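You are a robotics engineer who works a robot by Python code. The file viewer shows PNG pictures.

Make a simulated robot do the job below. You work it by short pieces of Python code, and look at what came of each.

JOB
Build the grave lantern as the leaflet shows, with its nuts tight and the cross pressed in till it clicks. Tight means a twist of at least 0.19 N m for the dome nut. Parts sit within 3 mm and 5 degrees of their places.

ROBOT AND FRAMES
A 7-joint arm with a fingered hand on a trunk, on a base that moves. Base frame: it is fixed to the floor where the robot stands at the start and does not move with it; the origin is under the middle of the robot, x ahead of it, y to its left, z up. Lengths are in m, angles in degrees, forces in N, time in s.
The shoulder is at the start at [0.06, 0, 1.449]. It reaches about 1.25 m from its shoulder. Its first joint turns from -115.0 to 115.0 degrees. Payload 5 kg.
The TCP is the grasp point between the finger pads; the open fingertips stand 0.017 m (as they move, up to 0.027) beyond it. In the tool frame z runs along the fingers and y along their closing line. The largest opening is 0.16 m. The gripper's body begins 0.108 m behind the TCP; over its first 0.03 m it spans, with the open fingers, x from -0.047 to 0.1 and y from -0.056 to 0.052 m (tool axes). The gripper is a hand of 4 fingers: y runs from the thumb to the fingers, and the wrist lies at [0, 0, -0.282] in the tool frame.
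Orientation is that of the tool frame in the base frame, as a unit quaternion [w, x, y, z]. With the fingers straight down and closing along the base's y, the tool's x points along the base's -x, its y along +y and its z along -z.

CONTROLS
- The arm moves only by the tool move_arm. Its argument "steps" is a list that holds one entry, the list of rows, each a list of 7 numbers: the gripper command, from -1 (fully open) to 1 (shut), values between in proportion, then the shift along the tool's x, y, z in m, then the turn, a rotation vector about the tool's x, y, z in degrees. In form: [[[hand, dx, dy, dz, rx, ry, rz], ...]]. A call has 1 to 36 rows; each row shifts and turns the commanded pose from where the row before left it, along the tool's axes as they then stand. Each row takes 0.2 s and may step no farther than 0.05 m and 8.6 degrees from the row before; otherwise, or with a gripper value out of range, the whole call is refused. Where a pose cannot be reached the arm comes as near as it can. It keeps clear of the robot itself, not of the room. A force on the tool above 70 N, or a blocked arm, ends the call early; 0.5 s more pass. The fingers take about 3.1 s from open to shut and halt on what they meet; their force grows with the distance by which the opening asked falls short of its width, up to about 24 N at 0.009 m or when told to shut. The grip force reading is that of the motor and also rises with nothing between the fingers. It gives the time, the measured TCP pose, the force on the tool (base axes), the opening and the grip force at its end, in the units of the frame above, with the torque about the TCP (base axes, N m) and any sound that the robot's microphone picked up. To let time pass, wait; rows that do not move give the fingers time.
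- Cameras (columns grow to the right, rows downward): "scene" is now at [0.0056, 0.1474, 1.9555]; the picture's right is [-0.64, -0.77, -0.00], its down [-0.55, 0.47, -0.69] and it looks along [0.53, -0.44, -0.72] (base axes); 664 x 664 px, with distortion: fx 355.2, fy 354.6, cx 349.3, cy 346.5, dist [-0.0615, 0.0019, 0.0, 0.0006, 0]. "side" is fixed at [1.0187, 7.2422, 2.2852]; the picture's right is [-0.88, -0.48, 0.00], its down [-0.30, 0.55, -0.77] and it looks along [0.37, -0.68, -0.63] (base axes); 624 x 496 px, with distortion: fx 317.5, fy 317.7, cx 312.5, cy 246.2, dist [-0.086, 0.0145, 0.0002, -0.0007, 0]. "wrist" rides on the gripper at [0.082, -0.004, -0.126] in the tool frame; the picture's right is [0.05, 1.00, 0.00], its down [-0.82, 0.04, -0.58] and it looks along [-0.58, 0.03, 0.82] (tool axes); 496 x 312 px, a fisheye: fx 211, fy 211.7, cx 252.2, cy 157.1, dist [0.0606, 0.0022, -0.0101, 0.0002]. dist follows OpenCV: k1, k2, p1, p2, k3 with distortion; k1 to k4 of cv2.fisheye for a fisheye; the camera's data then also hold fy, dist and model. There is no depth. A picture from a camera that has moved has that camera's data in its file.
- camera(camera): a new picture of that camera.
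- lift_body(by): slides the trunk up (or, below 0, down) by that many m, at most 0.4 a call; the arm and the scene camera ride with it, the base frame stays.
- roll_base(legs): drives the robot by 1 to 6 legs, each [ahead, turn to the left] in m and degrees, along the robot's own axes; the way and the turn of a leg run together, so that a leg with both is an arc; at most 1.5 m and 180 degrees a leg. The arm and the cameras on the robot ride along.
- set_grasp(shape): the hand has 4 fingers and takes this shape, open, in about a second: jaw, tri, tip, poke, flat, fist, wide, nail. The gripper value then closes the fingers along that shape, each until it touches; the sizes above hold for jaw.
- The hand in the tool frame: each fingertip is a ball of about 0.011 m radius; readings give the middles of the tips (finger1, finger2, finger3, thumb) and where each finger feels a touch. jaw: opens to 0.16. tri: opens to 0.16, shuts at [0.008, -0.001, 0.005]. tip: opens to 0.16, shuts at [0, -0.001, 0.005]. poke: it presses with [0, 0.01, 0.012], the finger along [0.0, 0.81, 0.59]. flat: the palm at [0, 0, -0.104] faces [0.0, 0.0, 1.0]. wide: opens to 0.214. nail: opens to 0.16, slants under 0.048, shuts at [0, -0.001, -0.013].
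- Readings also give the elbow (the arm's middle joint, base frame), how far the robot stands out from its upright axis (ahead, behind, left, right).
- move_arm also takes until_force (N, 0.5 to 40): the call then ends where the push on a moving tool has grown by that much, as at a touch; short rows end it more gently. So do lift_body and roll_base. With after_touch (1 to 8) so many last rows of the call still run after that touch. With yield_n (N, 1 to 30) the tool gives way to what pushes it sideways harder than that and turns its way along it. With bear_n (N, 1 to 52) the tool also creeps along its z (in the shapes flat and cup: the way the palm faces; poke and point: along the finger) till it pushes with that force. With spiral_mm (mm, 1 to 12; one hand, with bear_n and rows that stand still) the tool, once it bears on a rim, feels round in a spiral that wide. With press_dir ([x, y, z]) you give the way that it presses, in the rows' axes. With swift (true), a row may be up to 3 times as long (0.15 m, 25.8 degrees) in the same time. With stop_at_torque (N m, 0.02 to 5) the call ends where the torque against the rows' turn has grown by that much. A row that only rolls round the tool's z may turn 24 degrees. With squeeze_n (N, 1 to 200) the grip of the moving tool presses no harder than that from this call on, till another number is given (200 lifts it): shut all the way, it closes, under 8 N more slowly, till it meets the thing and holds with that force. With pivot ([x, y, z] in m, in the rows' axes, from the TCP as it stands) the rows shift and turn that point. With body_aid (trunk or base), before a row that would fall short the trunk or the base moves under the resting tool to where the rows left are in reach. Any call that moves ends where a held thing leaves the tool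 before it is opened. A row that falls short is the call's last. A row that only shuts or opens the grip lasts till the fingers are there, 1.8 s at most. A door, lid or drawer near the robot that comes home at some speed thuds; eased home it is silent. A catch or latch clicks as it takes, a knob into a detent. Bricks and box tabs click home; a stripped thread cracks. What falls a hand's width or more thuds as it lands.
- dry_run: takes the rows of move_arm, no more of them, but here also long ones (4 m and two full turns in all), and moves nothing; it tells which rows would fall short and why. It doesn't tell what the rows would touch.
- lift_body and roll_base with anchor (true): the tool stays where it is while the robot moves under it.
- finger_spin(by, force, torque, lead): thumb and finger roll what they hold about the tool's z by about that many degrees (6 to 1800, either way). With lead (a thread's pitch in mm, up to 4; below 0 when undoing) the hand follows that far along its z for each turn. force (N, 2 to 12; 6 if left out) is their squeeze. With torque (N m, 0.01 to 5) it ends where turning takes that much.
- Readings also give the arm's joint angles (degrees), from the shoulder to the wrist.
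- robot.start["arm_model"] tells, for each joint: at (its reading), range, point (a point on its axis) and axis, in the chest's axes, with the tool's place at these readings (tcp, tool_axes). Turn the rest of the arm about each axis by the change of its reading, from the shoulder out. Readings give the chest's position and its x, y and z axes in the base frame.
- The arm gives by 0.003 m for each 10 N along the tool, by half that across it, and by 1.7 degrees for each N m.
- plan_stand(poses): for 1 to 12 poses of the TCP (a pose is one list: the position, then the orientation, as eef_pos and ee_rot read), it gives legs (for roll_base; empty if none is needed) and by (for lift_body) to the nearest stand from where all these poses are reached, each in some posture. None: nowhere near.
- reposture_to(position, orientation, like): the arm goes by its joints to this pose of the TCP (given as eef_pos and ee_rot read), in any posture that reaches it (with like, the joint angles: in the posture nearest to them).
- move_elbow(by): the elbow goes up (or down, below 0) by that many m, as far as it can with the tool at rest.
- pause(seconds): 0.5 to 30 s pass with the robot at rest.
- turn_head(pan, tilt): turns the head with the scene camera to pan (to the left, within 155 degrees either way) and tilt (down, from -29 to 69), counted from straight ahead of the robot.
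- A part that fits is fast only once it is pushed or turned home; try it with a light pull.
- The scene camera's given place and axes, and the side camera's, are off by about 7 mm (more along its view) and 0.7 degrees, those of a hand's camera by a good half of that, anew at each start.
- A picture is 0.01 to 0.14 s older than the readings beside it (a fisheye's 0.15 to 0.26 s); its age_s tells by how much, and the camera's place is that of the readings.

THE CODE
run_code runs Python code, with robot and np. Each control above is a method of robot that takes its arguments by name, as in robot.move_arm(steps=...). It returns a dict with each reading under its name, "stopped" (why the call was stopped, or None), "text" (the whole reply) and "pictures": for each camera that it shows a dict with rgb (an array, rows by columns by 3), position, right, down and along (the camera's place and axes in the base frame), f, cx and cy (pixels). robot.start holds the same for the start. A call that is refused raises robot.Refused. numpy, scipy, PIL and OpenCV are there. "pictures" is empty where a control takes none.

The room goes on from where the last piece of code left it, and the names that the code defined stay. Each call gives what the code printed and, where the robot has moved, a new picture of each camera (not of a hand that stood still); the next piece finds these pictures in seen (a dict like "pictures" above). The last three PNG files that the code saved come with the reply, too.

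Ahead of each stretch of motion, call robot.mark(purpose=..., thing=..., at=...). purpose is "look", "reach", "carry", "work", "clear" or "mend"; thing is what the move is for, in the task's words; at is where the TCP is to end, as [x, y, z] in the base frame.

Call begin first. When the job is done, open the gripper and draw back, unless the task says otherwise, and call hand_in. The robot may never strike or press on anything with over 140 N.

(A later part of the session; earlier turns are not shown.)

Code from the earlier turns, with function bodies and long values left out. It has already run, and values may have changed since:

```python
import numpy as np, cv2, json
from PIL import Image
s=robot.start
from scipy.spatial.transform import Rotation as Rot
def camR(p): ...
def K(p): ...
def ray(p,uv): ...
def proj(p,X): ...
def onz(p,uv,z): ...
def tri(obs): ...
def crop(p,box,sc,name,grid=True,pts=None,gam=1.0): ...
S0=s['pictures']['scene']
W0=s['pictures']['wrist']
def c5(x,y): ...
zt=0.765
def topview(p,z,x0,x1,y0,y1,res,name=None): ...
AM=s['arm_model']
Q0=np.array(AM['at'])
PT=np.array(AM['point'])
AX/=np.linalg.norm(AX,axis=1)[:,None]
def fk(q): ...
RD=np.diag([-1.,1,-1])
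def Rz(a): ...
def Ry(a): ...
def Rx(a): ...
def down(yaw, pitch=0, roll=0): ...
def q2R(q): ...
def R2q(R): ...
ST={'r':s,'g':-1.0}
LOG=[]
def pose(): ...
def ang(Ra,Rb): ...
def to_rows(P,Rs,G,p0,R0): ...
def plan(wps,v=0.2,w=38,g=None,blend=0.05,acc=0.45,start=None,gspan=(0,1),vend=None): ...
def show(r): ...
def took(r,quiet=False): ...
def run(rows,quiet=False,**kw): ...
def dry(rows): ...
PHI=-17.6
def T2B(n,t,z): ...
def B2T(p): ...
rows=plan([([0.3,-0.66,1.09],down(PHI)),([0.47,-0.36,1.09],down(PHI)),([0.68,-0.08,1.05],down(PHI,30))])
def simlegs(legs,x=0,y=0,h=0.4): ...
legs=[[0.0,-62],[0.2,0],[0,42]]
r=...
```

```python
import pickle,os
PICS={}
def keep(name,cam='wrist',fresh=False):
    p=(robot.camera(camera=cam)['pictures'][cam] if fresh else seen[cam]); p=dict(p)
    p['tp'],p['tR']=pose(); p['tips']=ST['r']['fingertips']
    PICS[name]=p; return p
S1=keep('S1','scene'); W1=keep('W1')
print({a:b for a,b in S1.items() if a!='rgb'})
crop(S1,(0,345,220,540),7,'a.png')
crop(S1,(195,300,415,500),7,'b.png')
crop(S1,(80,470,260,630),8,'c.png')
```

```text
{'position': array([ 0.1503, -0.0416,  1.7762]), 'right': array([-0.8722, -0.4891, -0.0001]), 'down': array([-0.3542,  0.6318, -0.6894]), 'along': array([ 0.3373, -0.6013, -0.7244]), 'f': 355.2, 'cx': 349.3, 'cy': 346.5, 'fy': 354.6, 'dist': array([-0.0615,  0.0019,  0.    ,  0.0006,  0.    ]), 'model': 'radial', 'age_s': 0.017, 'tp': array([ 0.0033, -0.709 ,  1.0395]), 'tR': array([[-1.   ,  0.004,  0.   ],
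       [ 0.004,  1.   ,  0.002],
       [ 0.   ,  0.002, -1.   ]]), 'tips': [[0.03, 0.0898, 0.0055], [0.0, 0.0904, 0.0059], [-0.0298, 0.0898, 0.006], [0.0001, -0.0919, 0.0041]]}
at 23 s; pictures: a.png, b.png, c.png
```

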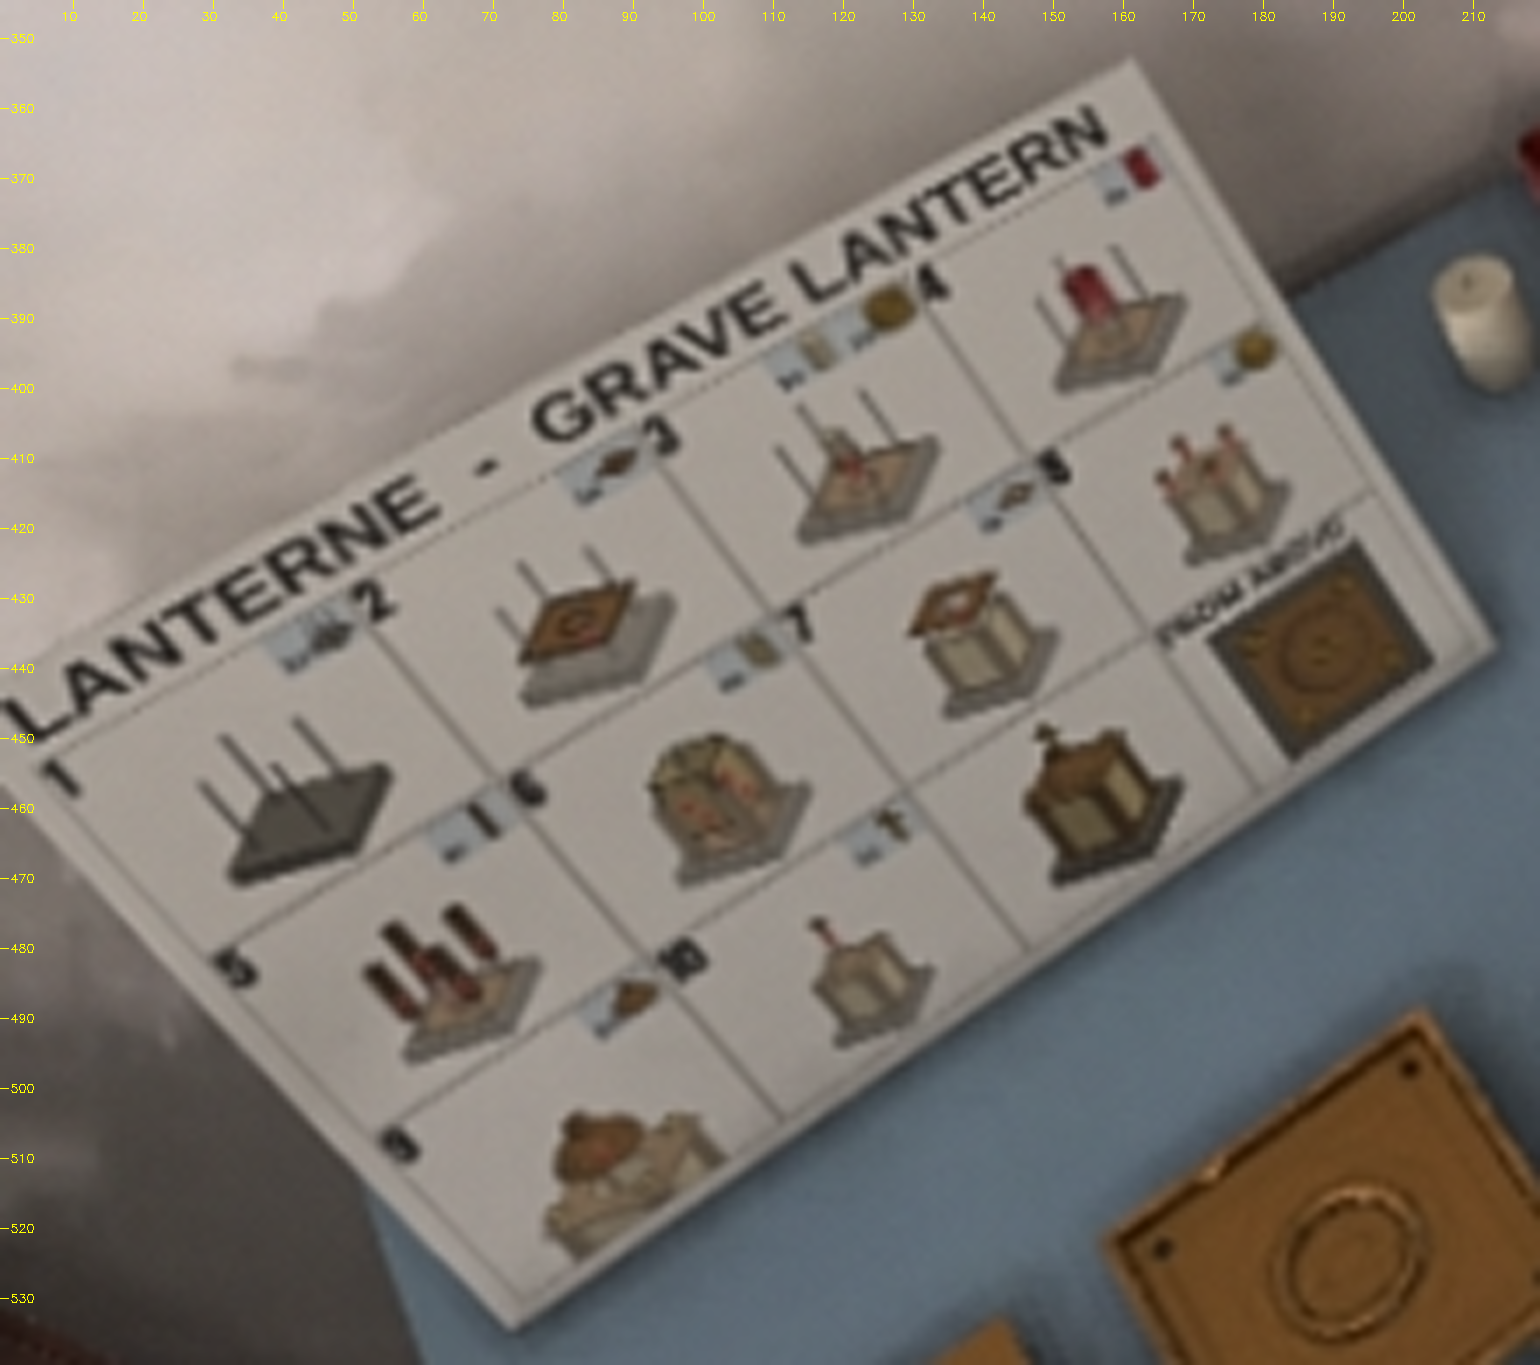

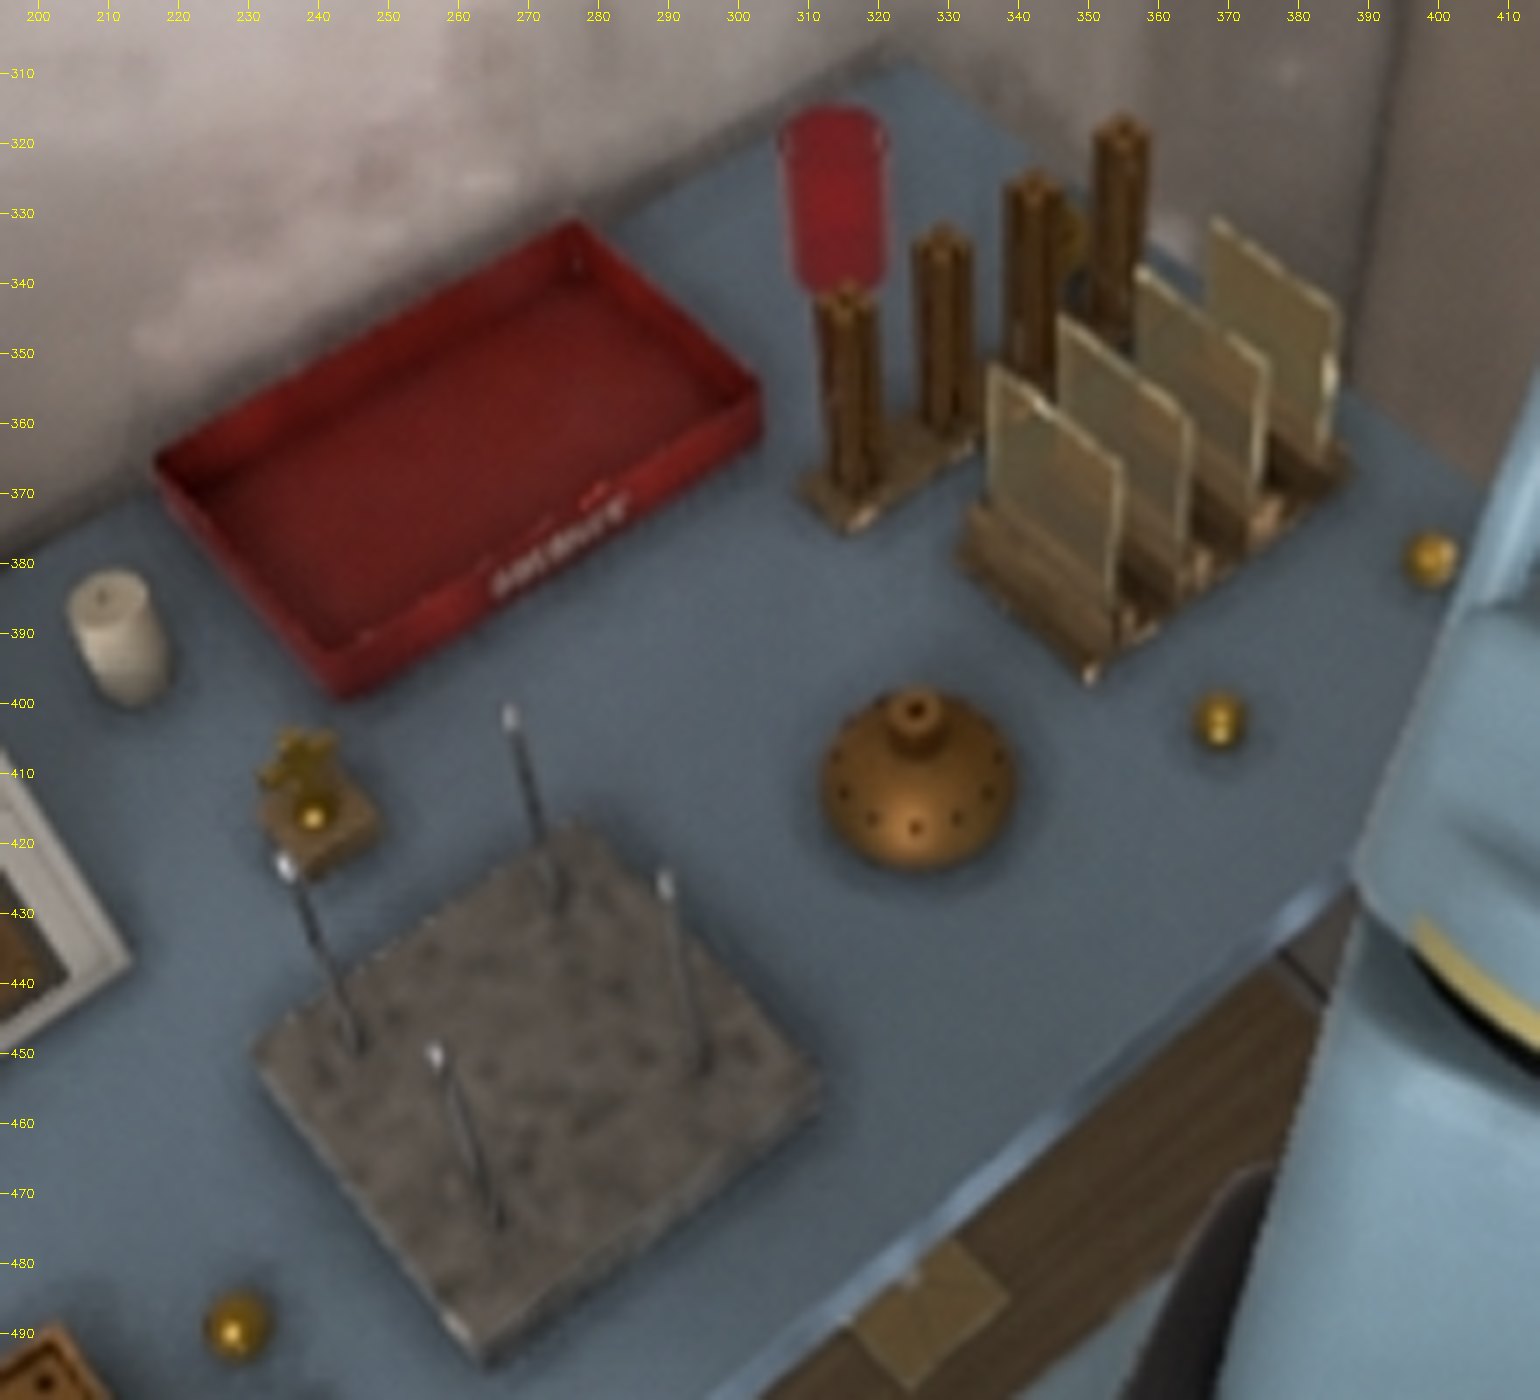

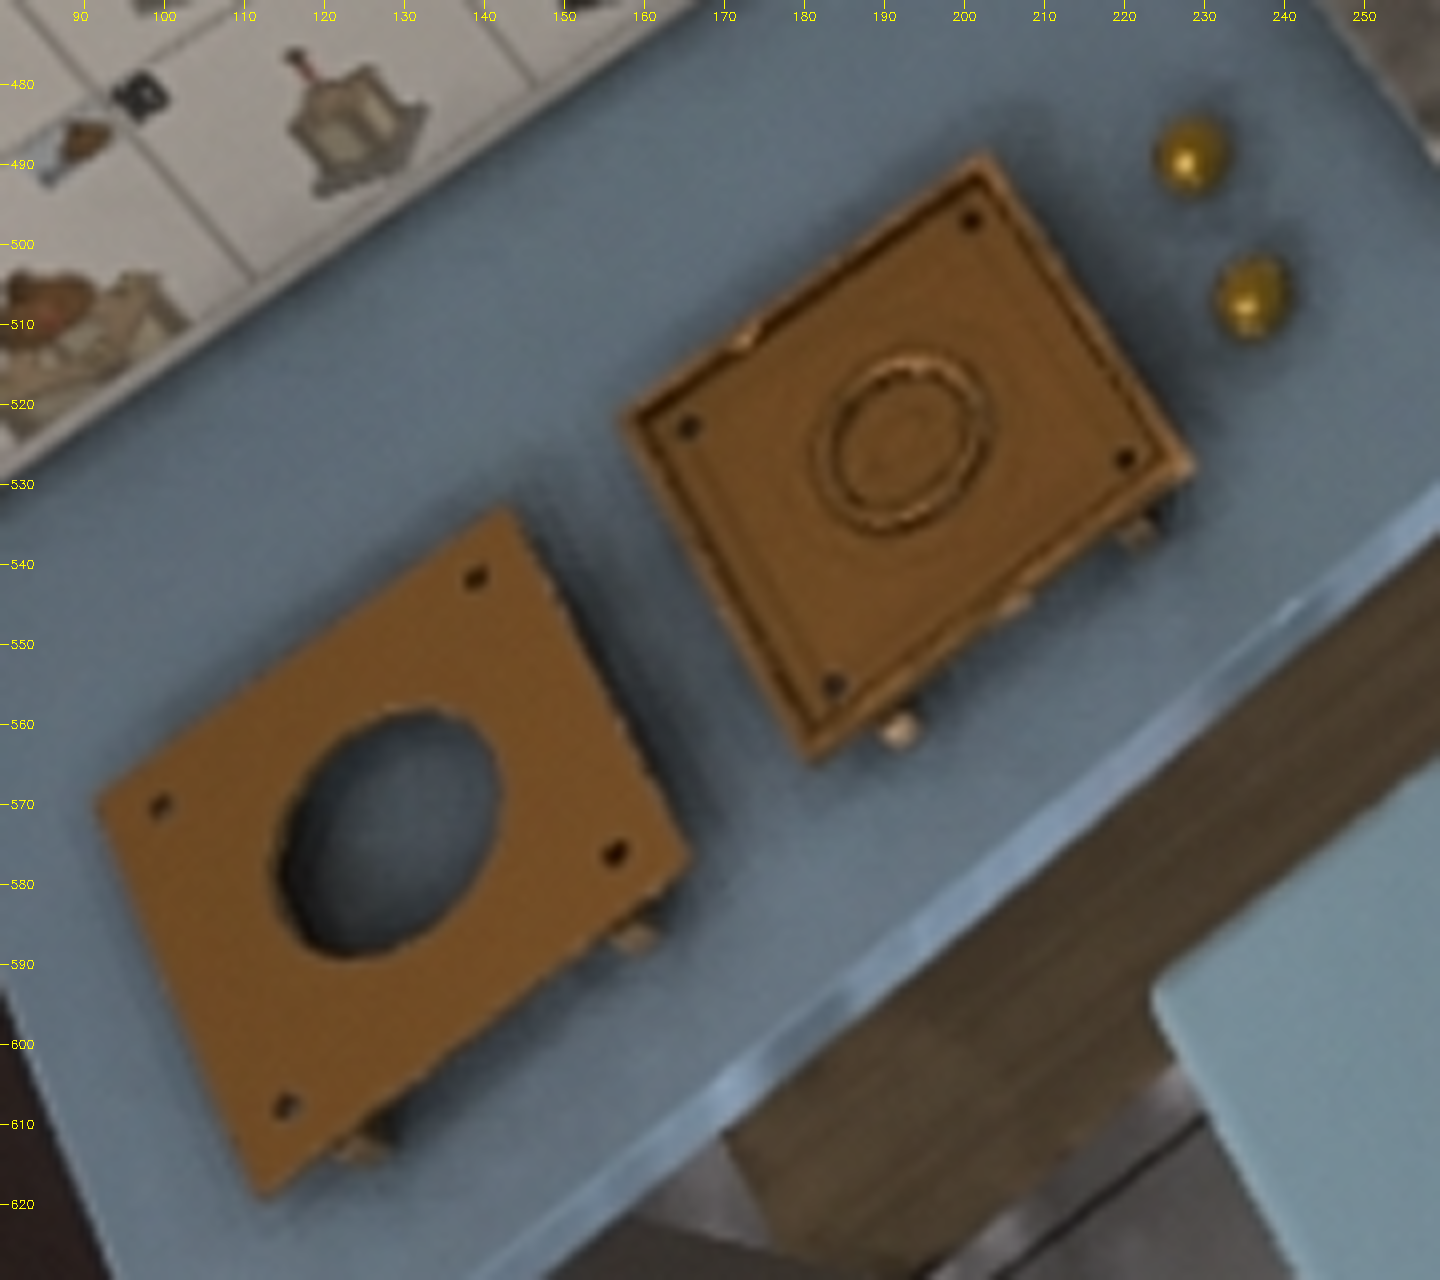

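```python
def b7(x,y): return (195+x/7-.5,300+y/7-.5)
def c8(x,y): return (80+x/8-.5,470+y/8-.5)
def a7(x,y): return (x/7-.5,345+y/7-.5)
M={'rodBL':(c5(810,437),b7(286,862)),'rodBR':(c5(939,397),b7(510,715)),'rodFR':(c5(999,501),b7(666,882)),'rodFL':(c5(863,548),b7(435,1054)),
'nutA':(c5(715,672),b7(238,1326)),'nutB':(c5(728,738),c8(1252,296)),'dome':(c5(1150,468),b7(916,710)),'nutD':(c5(1478,470),b7(1432,560)),
'candletop':(c5(740,293),b7(108,598)),'post1':(c5(1171,243),b7(847,297)),'post2':(c5(1236,222),b7(942,243)),'post3':(c5(1297,205),b7(1034,188)),'post4':(c5(1358,184),b7(1122,133)),
'baseBR':(c5(620,664),c8(971,219)),'baseFR':(c5(662,783),c8(1126,459)),'topBL':(c5(243,787),c8(161,805)),'topBR':(c5(386,741),c8(476,577)),'topFL':(c5(267,917),c8(286,1106)),'topFR':(c5(418,866),c8(616,853)),
'tabFL':(c5(205,1060),(110,655)),'leafBL':(c5(180,655),a7(512,1330)),'leafBR':(c5(705,480),a7(1497,645)),'leafTR':(c5(620,127),a7(1132,60)),'stoneBL':(c5(757,540),b7(253,1047)),'stoneFL':(c5(830,712),b7(478,1340)),'stoneFR':(c5(1048,640),b7(820,1078)),
'pane1B':(c5(1250,290),b7(994,367)),'glasstop':(c5(1190,148),b7(833,135))}
for k,(a,b) in M.items():
    X,e=tri([(S0,a),(S1,b)]); print(k,X,B2T(X),e)
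for k,u0,u1,w in [('nutC',None,b7(1220,722),(260.5,222.3)),('nutD',None,b7(1432,560),(210,209.4)),('dome',None,b7(916,710),(290.5,257.5)),('cup',None,b7(1062,235),(188,256))]:
    X,e=tri([(W0,w),(S1,u1)]); print(k,X,B2T(X),e)
```

```text
rodBL [ 0.7135 -0.3582  0.8713] [ 0.7884 -0.1257  0.8713] [array([0.1, 0.1]), array([-0.2, -0.1])]
rodBR [ 0.692  -0.4747  0.849 ] [ 0.8031 -0.2433  0.849 ] [array([0.4, 0.3]), array([-0.6, -0.2])]
rodFR [ 0.5633 -0.4225  0.8861] [ 0.6647 -0.2324  0.8861] [array([0.7, 0.3]), array([-1. , -0.1])]
rodFL [ 0.5891 -0.3114  0.8996] [ 0.6557 -0.1187  0.8996] [array([0.4, 0.2]), array([-0.6, -0.1])]
nutA [ 0.6728 -0.2236  0.7171] [ 0.7089 -0.0097  0.7171] [array([0.4, 0.3]), array([-0.6, -0.2])]
nutB [ 0.6121 -0.1929  0.7303] [0.6418 0.0013 0.7303] [array([0.4, 0.2]), array([-0.6, -0.1])]
dome [ 0.5755 -0.6189  0.7516] [ 0.7357 -0.4159  0.7516] [array([1.2, 0. ]), array([-1.5,  0.4])]
nutD [ 0.3693 -0.7699  0.8299] [ 0.5848 -0.6222  0.8299] [array([ 0.9, -0.6]), array([-0.8,  0.9])]
candletop [ 0.9972 -0.4866  0.7212] [ 1.0977 -0.1623  0.7212] [array([-0.2, -0.5]), array([0.5, 0.5])]
post1 [ 0.9257 -1.0564  0.4759] [ 1.2018 -0.727   0.4759] [array([ 1.3, -0.4]), array([-1.4,  0.8])]
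post2 [ 0.7198 -0.8811  0.7778] [ 0.9526 -0.6222  0.7778] [array([ 1.3, -0.8]), array([-1.3,  1.3])]
post3 [ 0.6006 -0.7886  0.9485] [ 0.8109 -0.5701  0.9485] [array([ 1.3, -1.5]), array([-1. ,  2.2])]
post4 [ 0.5406 -0.7691  1.0267] [ 0.7478 -0.5696  1.0267] [array([ 0.9, -1.6]), array([-0.5,  2.1])]
baseBR [ 0.7047 -0.1585  0.7584] [0.7197 0.062  0.7584] [array([0.1, 0.1]), array([-0.2, -0.1])]
baseFR [ 0.5987 -0.1246  0.7612] [0.6084 0.0622 0.7612] [array([0.2, 0.2]), array([-0.4, -0.1])]
topBL [0.7834 0.1179 0.7783] [0.7111 0.3492 0.7783] [array([0. , 0.1]), array([-0.1, -0.1])]
topBR [0.7548 0.017  0.7709] [0.7143 0.2444 0.7709] [array([0., 0.]), array([-0., -0.])]
topFL [0.68   0.15   0.7807] [0.6028 0.3485 0.7807] [array([0.1, 0.1]), array([-0.2, -0.1])]
topFR [0.6497 0.0489 0.7745] [0.6045 0.2431 0.7745] [array([0.1, 0.1]), array([-0.2, -0.1])]
tabFL [0.6355 0.2301 0.7405] [0.5362 0.4115 0.7405] [array([0.4, 0.4]), array([-0.8, -0.3])]
leafBL [0.9304 0.1049 0.7652] [0.8551 0.3813 0.7652] [array([-0.2, -0.3]), array([0.5, 0.4])]
leafBR [ 0.8557 -0.3415  0.688 ] [ 0.9189 -0.0668  0.688 ] [array([0., 0.]), array([-0., -0.])]
leafTR [ 0.9885 -0.3816  1.    ] [ 1.0576 -0.0649  1.    ] [array([-0.1, -0.9]), array([0.5, 1.2])]
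stoneBL [ 0.7626 -0.3313  0.7049] [ 0.8271 -0.0852  0.7049] [array([0.1, 0.1]), array([-0.2, -0.1])]
stoneFL [ 0.5707 -0.2641  0.7433] [ 0.6238 -0.0791  0.7433] [array([1.1, 0.5]), array([-1.6, -0.2])]
stoneFR [ 0.5032 -0.4273  0.763 ] [ 0.6089 -0.2551  0.763 ] [array([0.8, 0.2]), array([-1.1,  0.1])]
pane1B [ 0.6035 -0.7508  0.8625] [ 0.8023 -0.5332  0.8625] [array([ 1. , -0.3]), array([-1. ,  0.7])]
glasstop [ 0.9048 -1.0338  0.6581] [ 1.1751 -0.7119  0.6581] [array([ 1.2, -0.9]), array([-1.1,  1.4])]
nutC [ 0.4253 -0.6656  0.7864] [ 0.6067 -0.5058  0.7864] [array([-0.7,  0.7]), array([0.1, 0.8])]
nutD [ 0.3785 -0.8091  0.7834] [ 0.6054 -0.6568  0.7834] [array([-0.4,  0.3]), array([0. , 0.4])]
dome [ 0.53   -0.565   0.8471] [ 0.676  -0.3783  0.8471] [array([-0.8,  0.9]), array([0.1, 1.2])]
cup [ 0.6567 -0.9188  0.7879] [ 0.9038 -0.6772  0.7879] [array([-0.3,  0.2]), array([-0.1,  0.3])]
at 23 s; pictures: none, as the robot has not moved
```

```python
def D(yaw,pitch=0,roll=0): return down(PHI+yaw,pitch,roll)
pA=T2B(0.64,-0.34,1.02)
rows=plan([(T2B(0.45,-0.55,1.05),D(50)),(pA,D(95))],v=0.22,w=40,blend=0.15)
print(len(rows)); print(robot.dry_run(steps=[rows])['text'])
```

```text
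16
every row is in reach
fingertips at the last pose, as now bent (base frame): [[0.413, -0.526, 1.015], [0.419, -0.497, 1.015], [0.425, -0.468, 1.015], [0.597, -0.536, 1.017]]
at 23 s; pictures: scene, wrist, side
```

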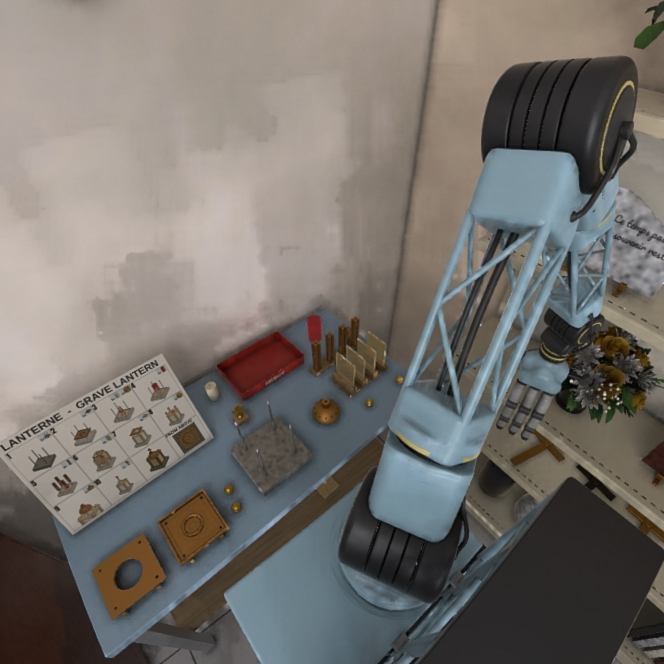

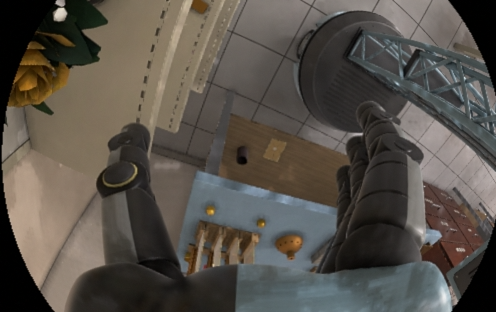

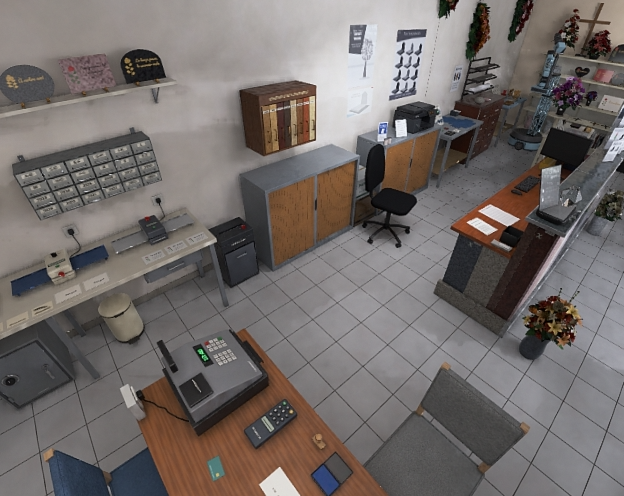

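```python
robot.mark(purpose='look',thing='leaflet and the rods of the slab, on the way to the base plate',at=pA.tolist())
run(rows)
WA=keep('WA',fresh=True); print({a:b for a,b in WA.items() if a!='rgb'})
crop(WA,(0,0,496,312),3,'a.png')
```

```text
t 26.6 p [ 0.507  -0.5165  1.0219] yaw/pitch/roll [77.82 -0.11  0.23] F [-0.8, 0.1, -0.3] M [-0.01, 0.01, 0.03] w 0.1599 gf 0.0 q [15.5, 25.0, -6.2, 130.7, 5.8, 24.8, 145.2]  
   | joints allow a turn about the tool's z of: [80.0, -360.0]
{'position': array([ 0.494 , -0.5966,  1.1465]), 'right': array([-0.9868,  0.1617,  0.0033]), 'down': array([0.1341, 0.8059, 0.5767]), 'along': array([ 0.0906,  0.5695, -0.8169]), 'f': 211.0, 'cx': 252.2, 'cy': 157.1, 'fy': 211.7, 'dist': array([ 0.0606,  0.0022, -0.0101,  0.0002]), 'model': 'fisheye', 'age_s': 0.226, 'tp': array([ 0.507 , -0.5165,  1.0219]), 'tR': array([[-0.211 , -0.9775, -0.0044],
       [-0.9775,  0.211 , -0.001 ],
       [ 0.0019,  0.0041, -1.    ]]), 'tips': [[0.03, 0.0898, 0.0055], [0.0, 0.0904, 0.0059], [-0.0298, 0.0898, 0.006], [0.0001, -0.0919, 0.0041]]}
at 27 s; pictures: scene, wrist, side, a.png
```

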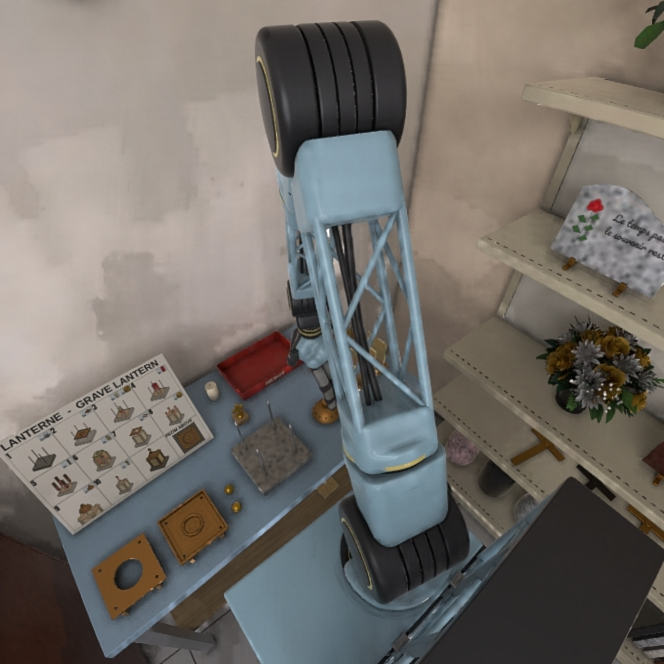

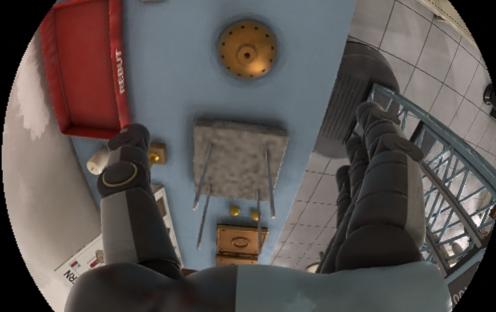

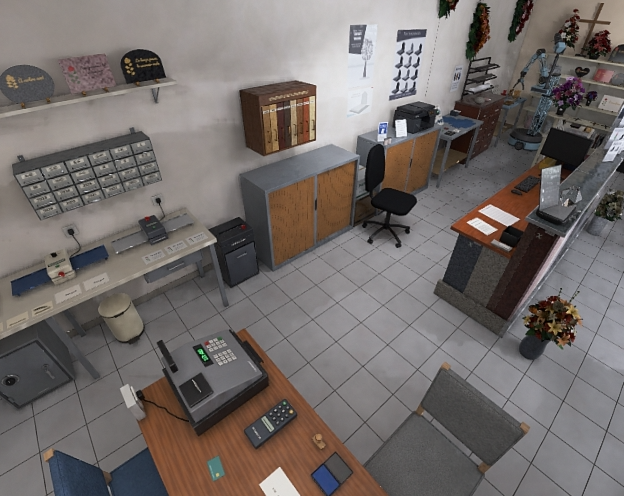

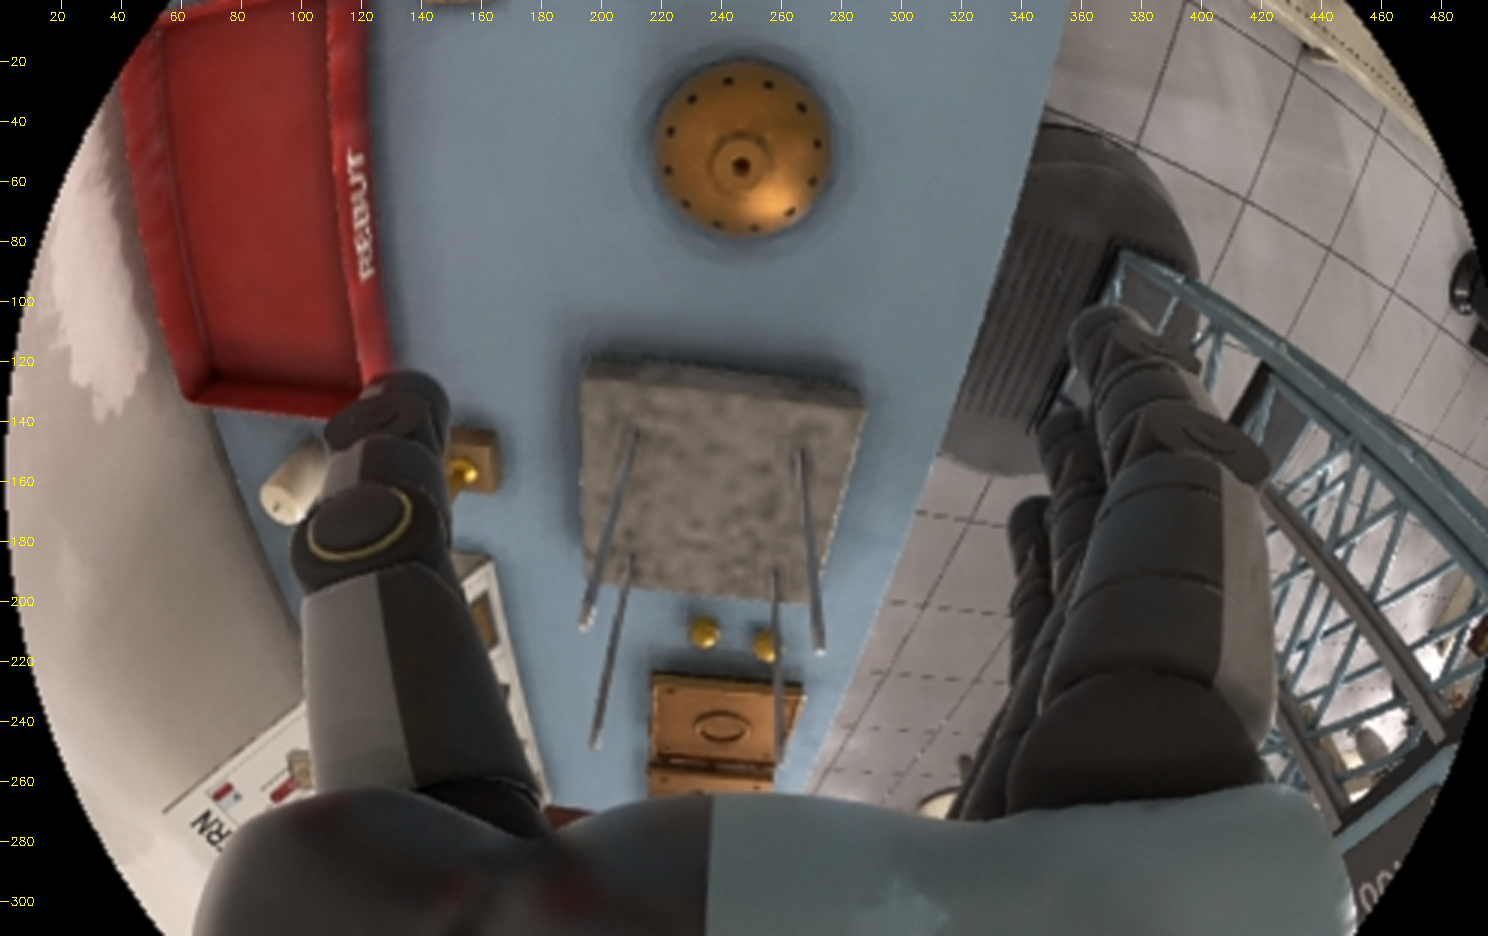

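```python
for k,w in {'rodBL':(198.3,247.5),'rodBR':(194.3,208),'rodFR':(272.8,216.5),'rodFL':(259.3,254),'nutA':(234,210.5),'dome':(246.7,54.5),'leafTR':(54,270.5),'candletop':(93,168)}.items():
    X,e=tri([(WA,w),(S1,M[k][1])]); print(k,B2T(X),e)
```

```text
rodBL [ 0.7006 -0.1115  0.9791] [array([-5.5,  2.8]), array([2.8, 2.7])]
rodBR [ 0.7007 -0.2102  0.9792] [array([-6. ,  2.9]), array([2.4, 2. ])]
rodFR [ 0.6011 -0.2119  0.9809] [array([-5.3,  3.1]), array([2.8, 1.2])]
rodFL [ 0.6011 -0.1108  0.9786] [array([-4.2,  2.4]), array([2.7, 1.6])]
nutA [ 0.6461 -0.0136  0.8119] [array([-4.1,  2.2]), array([3.6, 2.1])]
dome [ 0.6577 -0.3753  0.8746] [array([-5.4,  4.2]), array([2.8, 0.2])]
leafTR [ 0.9733 -0.0556  1.0643] [array([-4.8,  1.4]), array([0.7, 3.7])]
candletop [ 0.9606 -0.1378  0.8592] [array([-5.5,  1.5]), array([1.8, 3.4])]
at 27 s; pictures: none, as the robot has not moved
```

```python
crop(WA,(180,110,300,260),8,'a.png')
bot=[(209.7,185),(212.3,143),(266,148.5),(257.5,189)]; top=[(198.3,247.5),(194.3,208),(272.8,216.5),(259.3,254)]
for z0 in (0.785,0.80,0.815):
    B=onz(WA,bot,z0); d=ray(WA,top)
    h=np.linalg.norm(B[:,:2]-WA['position'][:2],axis=1)/np.linalg.norm(d[:,:2],axis=1)*d[:,2]+WA['position'][2]
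    print(z0,B2T(B),h)
```

```text
0.785 [[ 0.7007 -0.0736  0.785 ]
 [ 0.6982 -0.1899  0.785 ]
 [ 0.5885 -0.1922  0.785 ]
 [ 0.5876 -0.0777  0.785 ]] [0.9511 0.9564 0.959  0.9551]
0.8 [[ 0.6986 -0.0879  0.8   ]
 [ 0.6962 -0.1995  0.8   ]
 [ 0.5911 -0.2016  0.8   ]
 [ 0.5903 -0.0919  0.8   ]] [0.9592 0.9643 0.9668 0.963 ]
0.815 [[ 0.6966 -0.1023  0.815 ]
 [ 0.6943 -0.209   0.815 ]
 [ 0.5937 -0.211   0.815 ]
 [ 0.5929 -0.106   0.815 ]] [0.9673 0.9722 0.9746 0.971 ]
at 27 s; pictures: a.png
```

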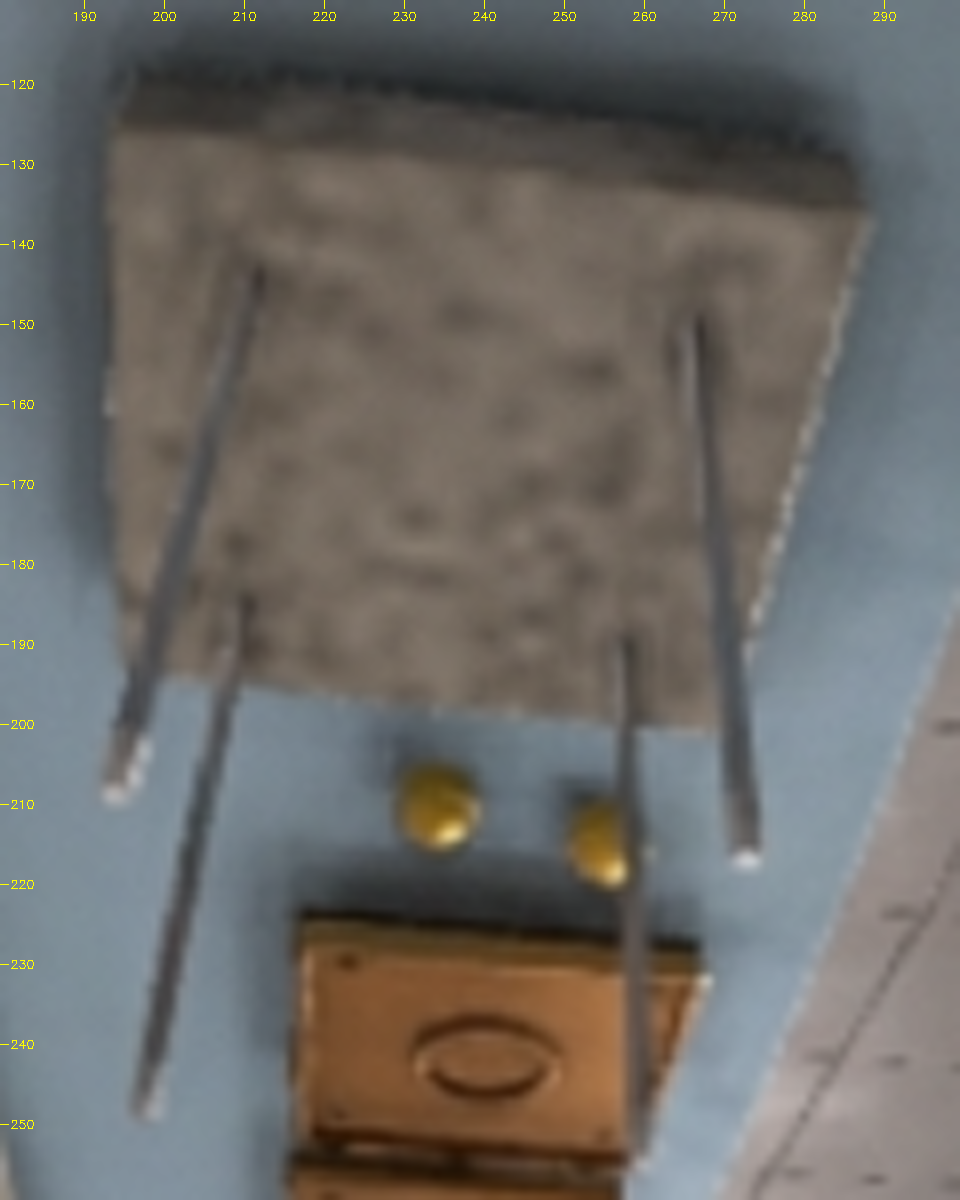

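```python
pB=T2B(0.65,-0.18,1.04); pC=T2B(0.66,-0.02,1.035)
robot.mark(purpose='look',thing='leaflet and the rods of the slab, on the way to the base plate',at=pB.tolist())
run(plan([(pB,D(182))],v=0.22,w=40)); print(pB)
WB=keep('WB',fresh=True)
robot.mark(purpose='look',thing='leaflet and the rods of the slab, on the way to the base plate',at=pC.tolist())
run(plan([(pC,D(270))],v=0.22,w=40)); print(pC)
WC=keep('WC',fresh=True)
crop(WB,(0,0,496,312),3,'a.png');crop(WC,(0,0,496,312),3,'b.png')
```

```text
t 29.7 p [ 0.5656 -0.3694  1.0393] yaw/pitch/roll [164.26  -0.24   0.08] F [0.0, 0.3, -0.2] M [-0.02, 0.01, 0.0] w 0.1599 gf 0.0 q [16.2, 21.3, 16.4, 134.6, -13.9, 25.4, 96.8]  
   | joints allow a turn about the tool's z of: [150.0, -320.0]
[ 0.5651 -0.3681  1.04  ]
t 33.2 p [ 0.6223 -0.2175  1.0348] yaw/pitch/roll [-107.73   -0.19    0.14] F [-0.4, 0.5, -0.7] M [0.0, 0.0, -0.02] w 0.1599 gf 0.1 q [15.6, 28.1, 39.1, 131.3, -35.1, 30.8, 48.3]  
   | joints allow a turn about the tool's z of: [220.0, -250.0]
[ 0.6231 -0.2186  1.035 ]
at 33 s; pictures: scene, wrist, side, a.png, b.png
```

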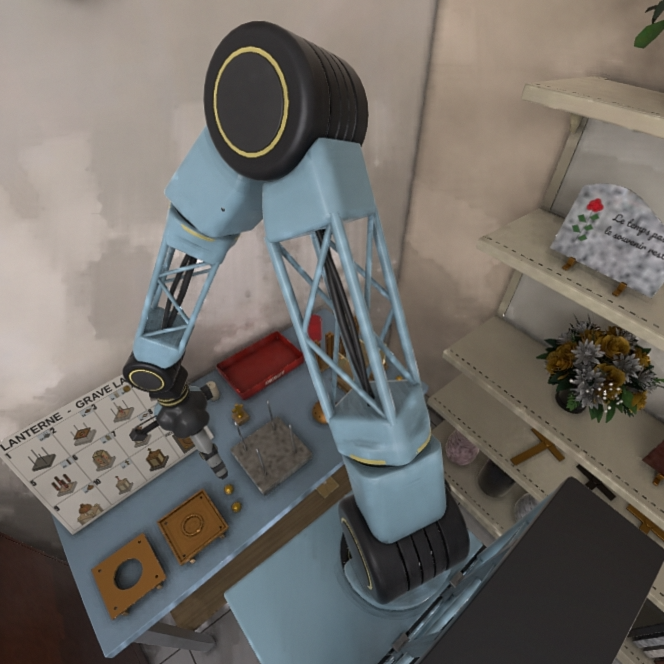

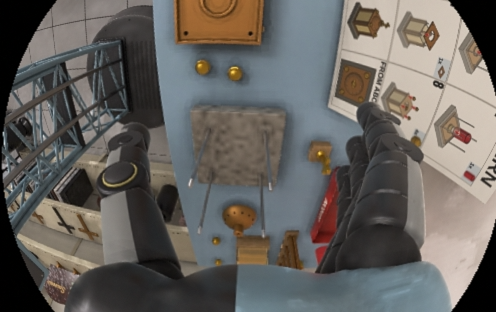

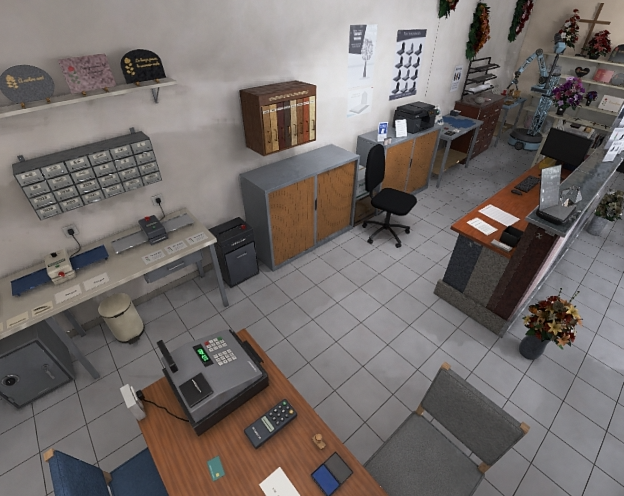

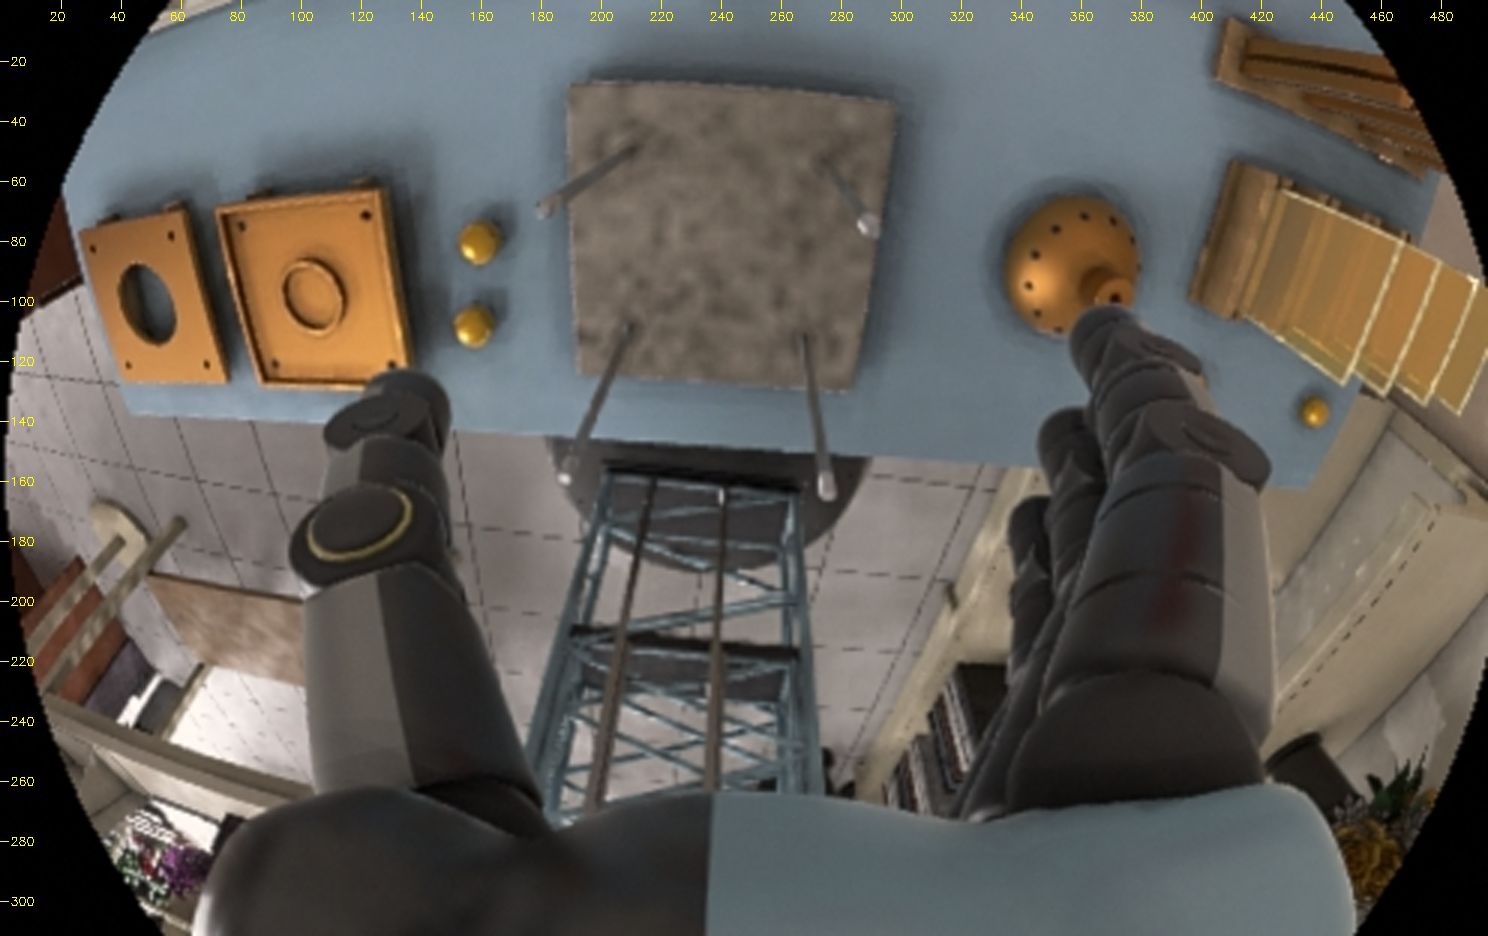

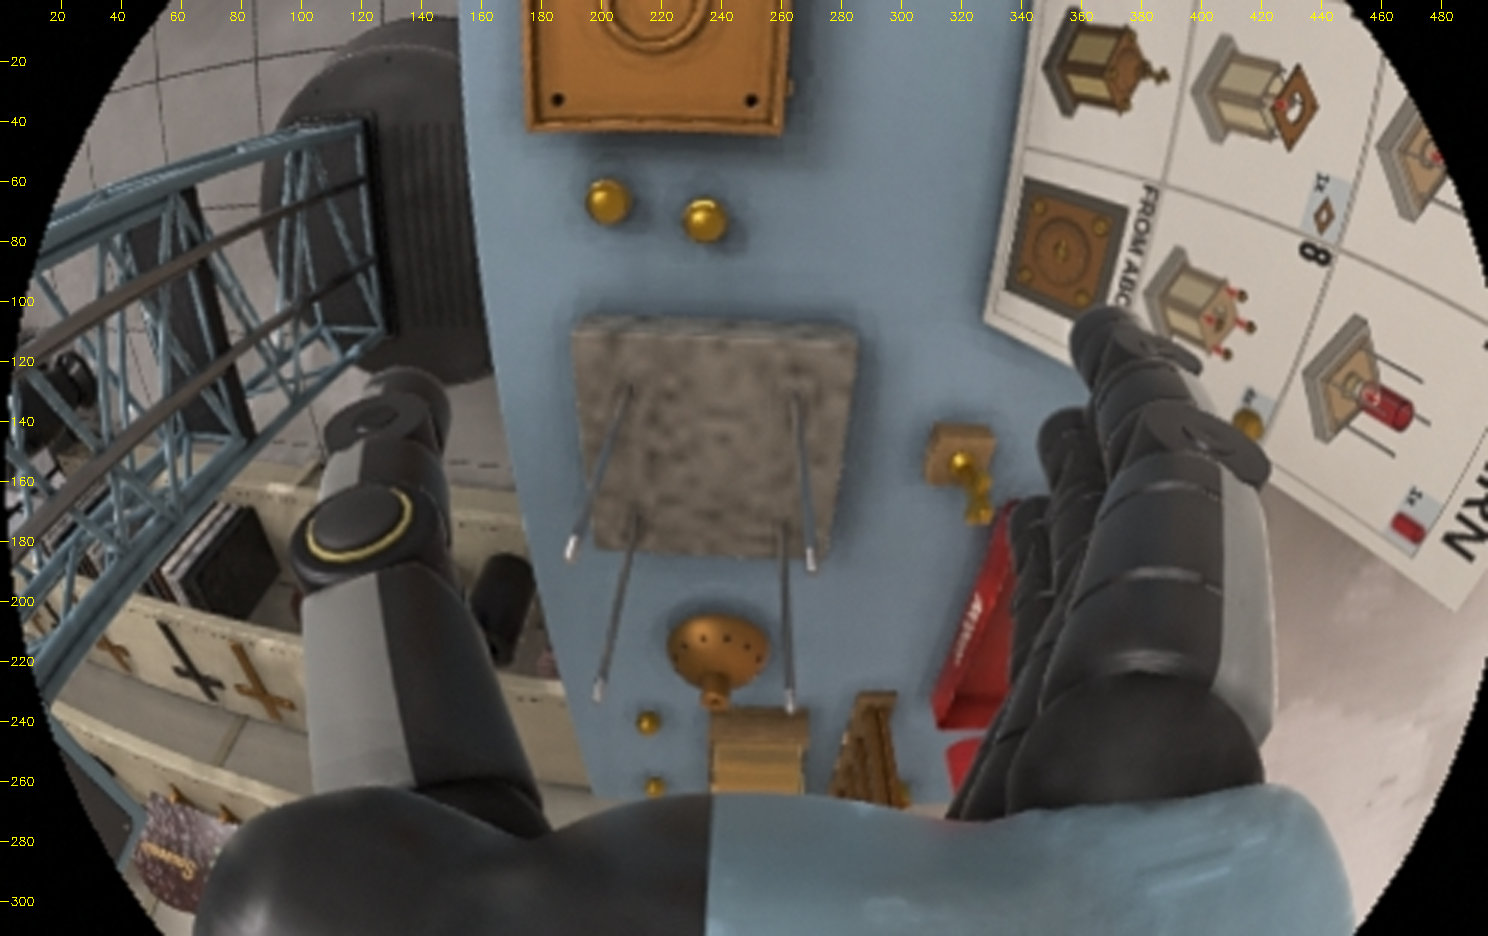

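```python
crop(WB,(170,15,310,175),8,'a.png');crop(WC,(170,95,340,270),8,'b.png');crop(WB,(15,50,180,140),9,'c.png')
```

```text
at 33 s; pictures: a.png, b.png, c.png
```

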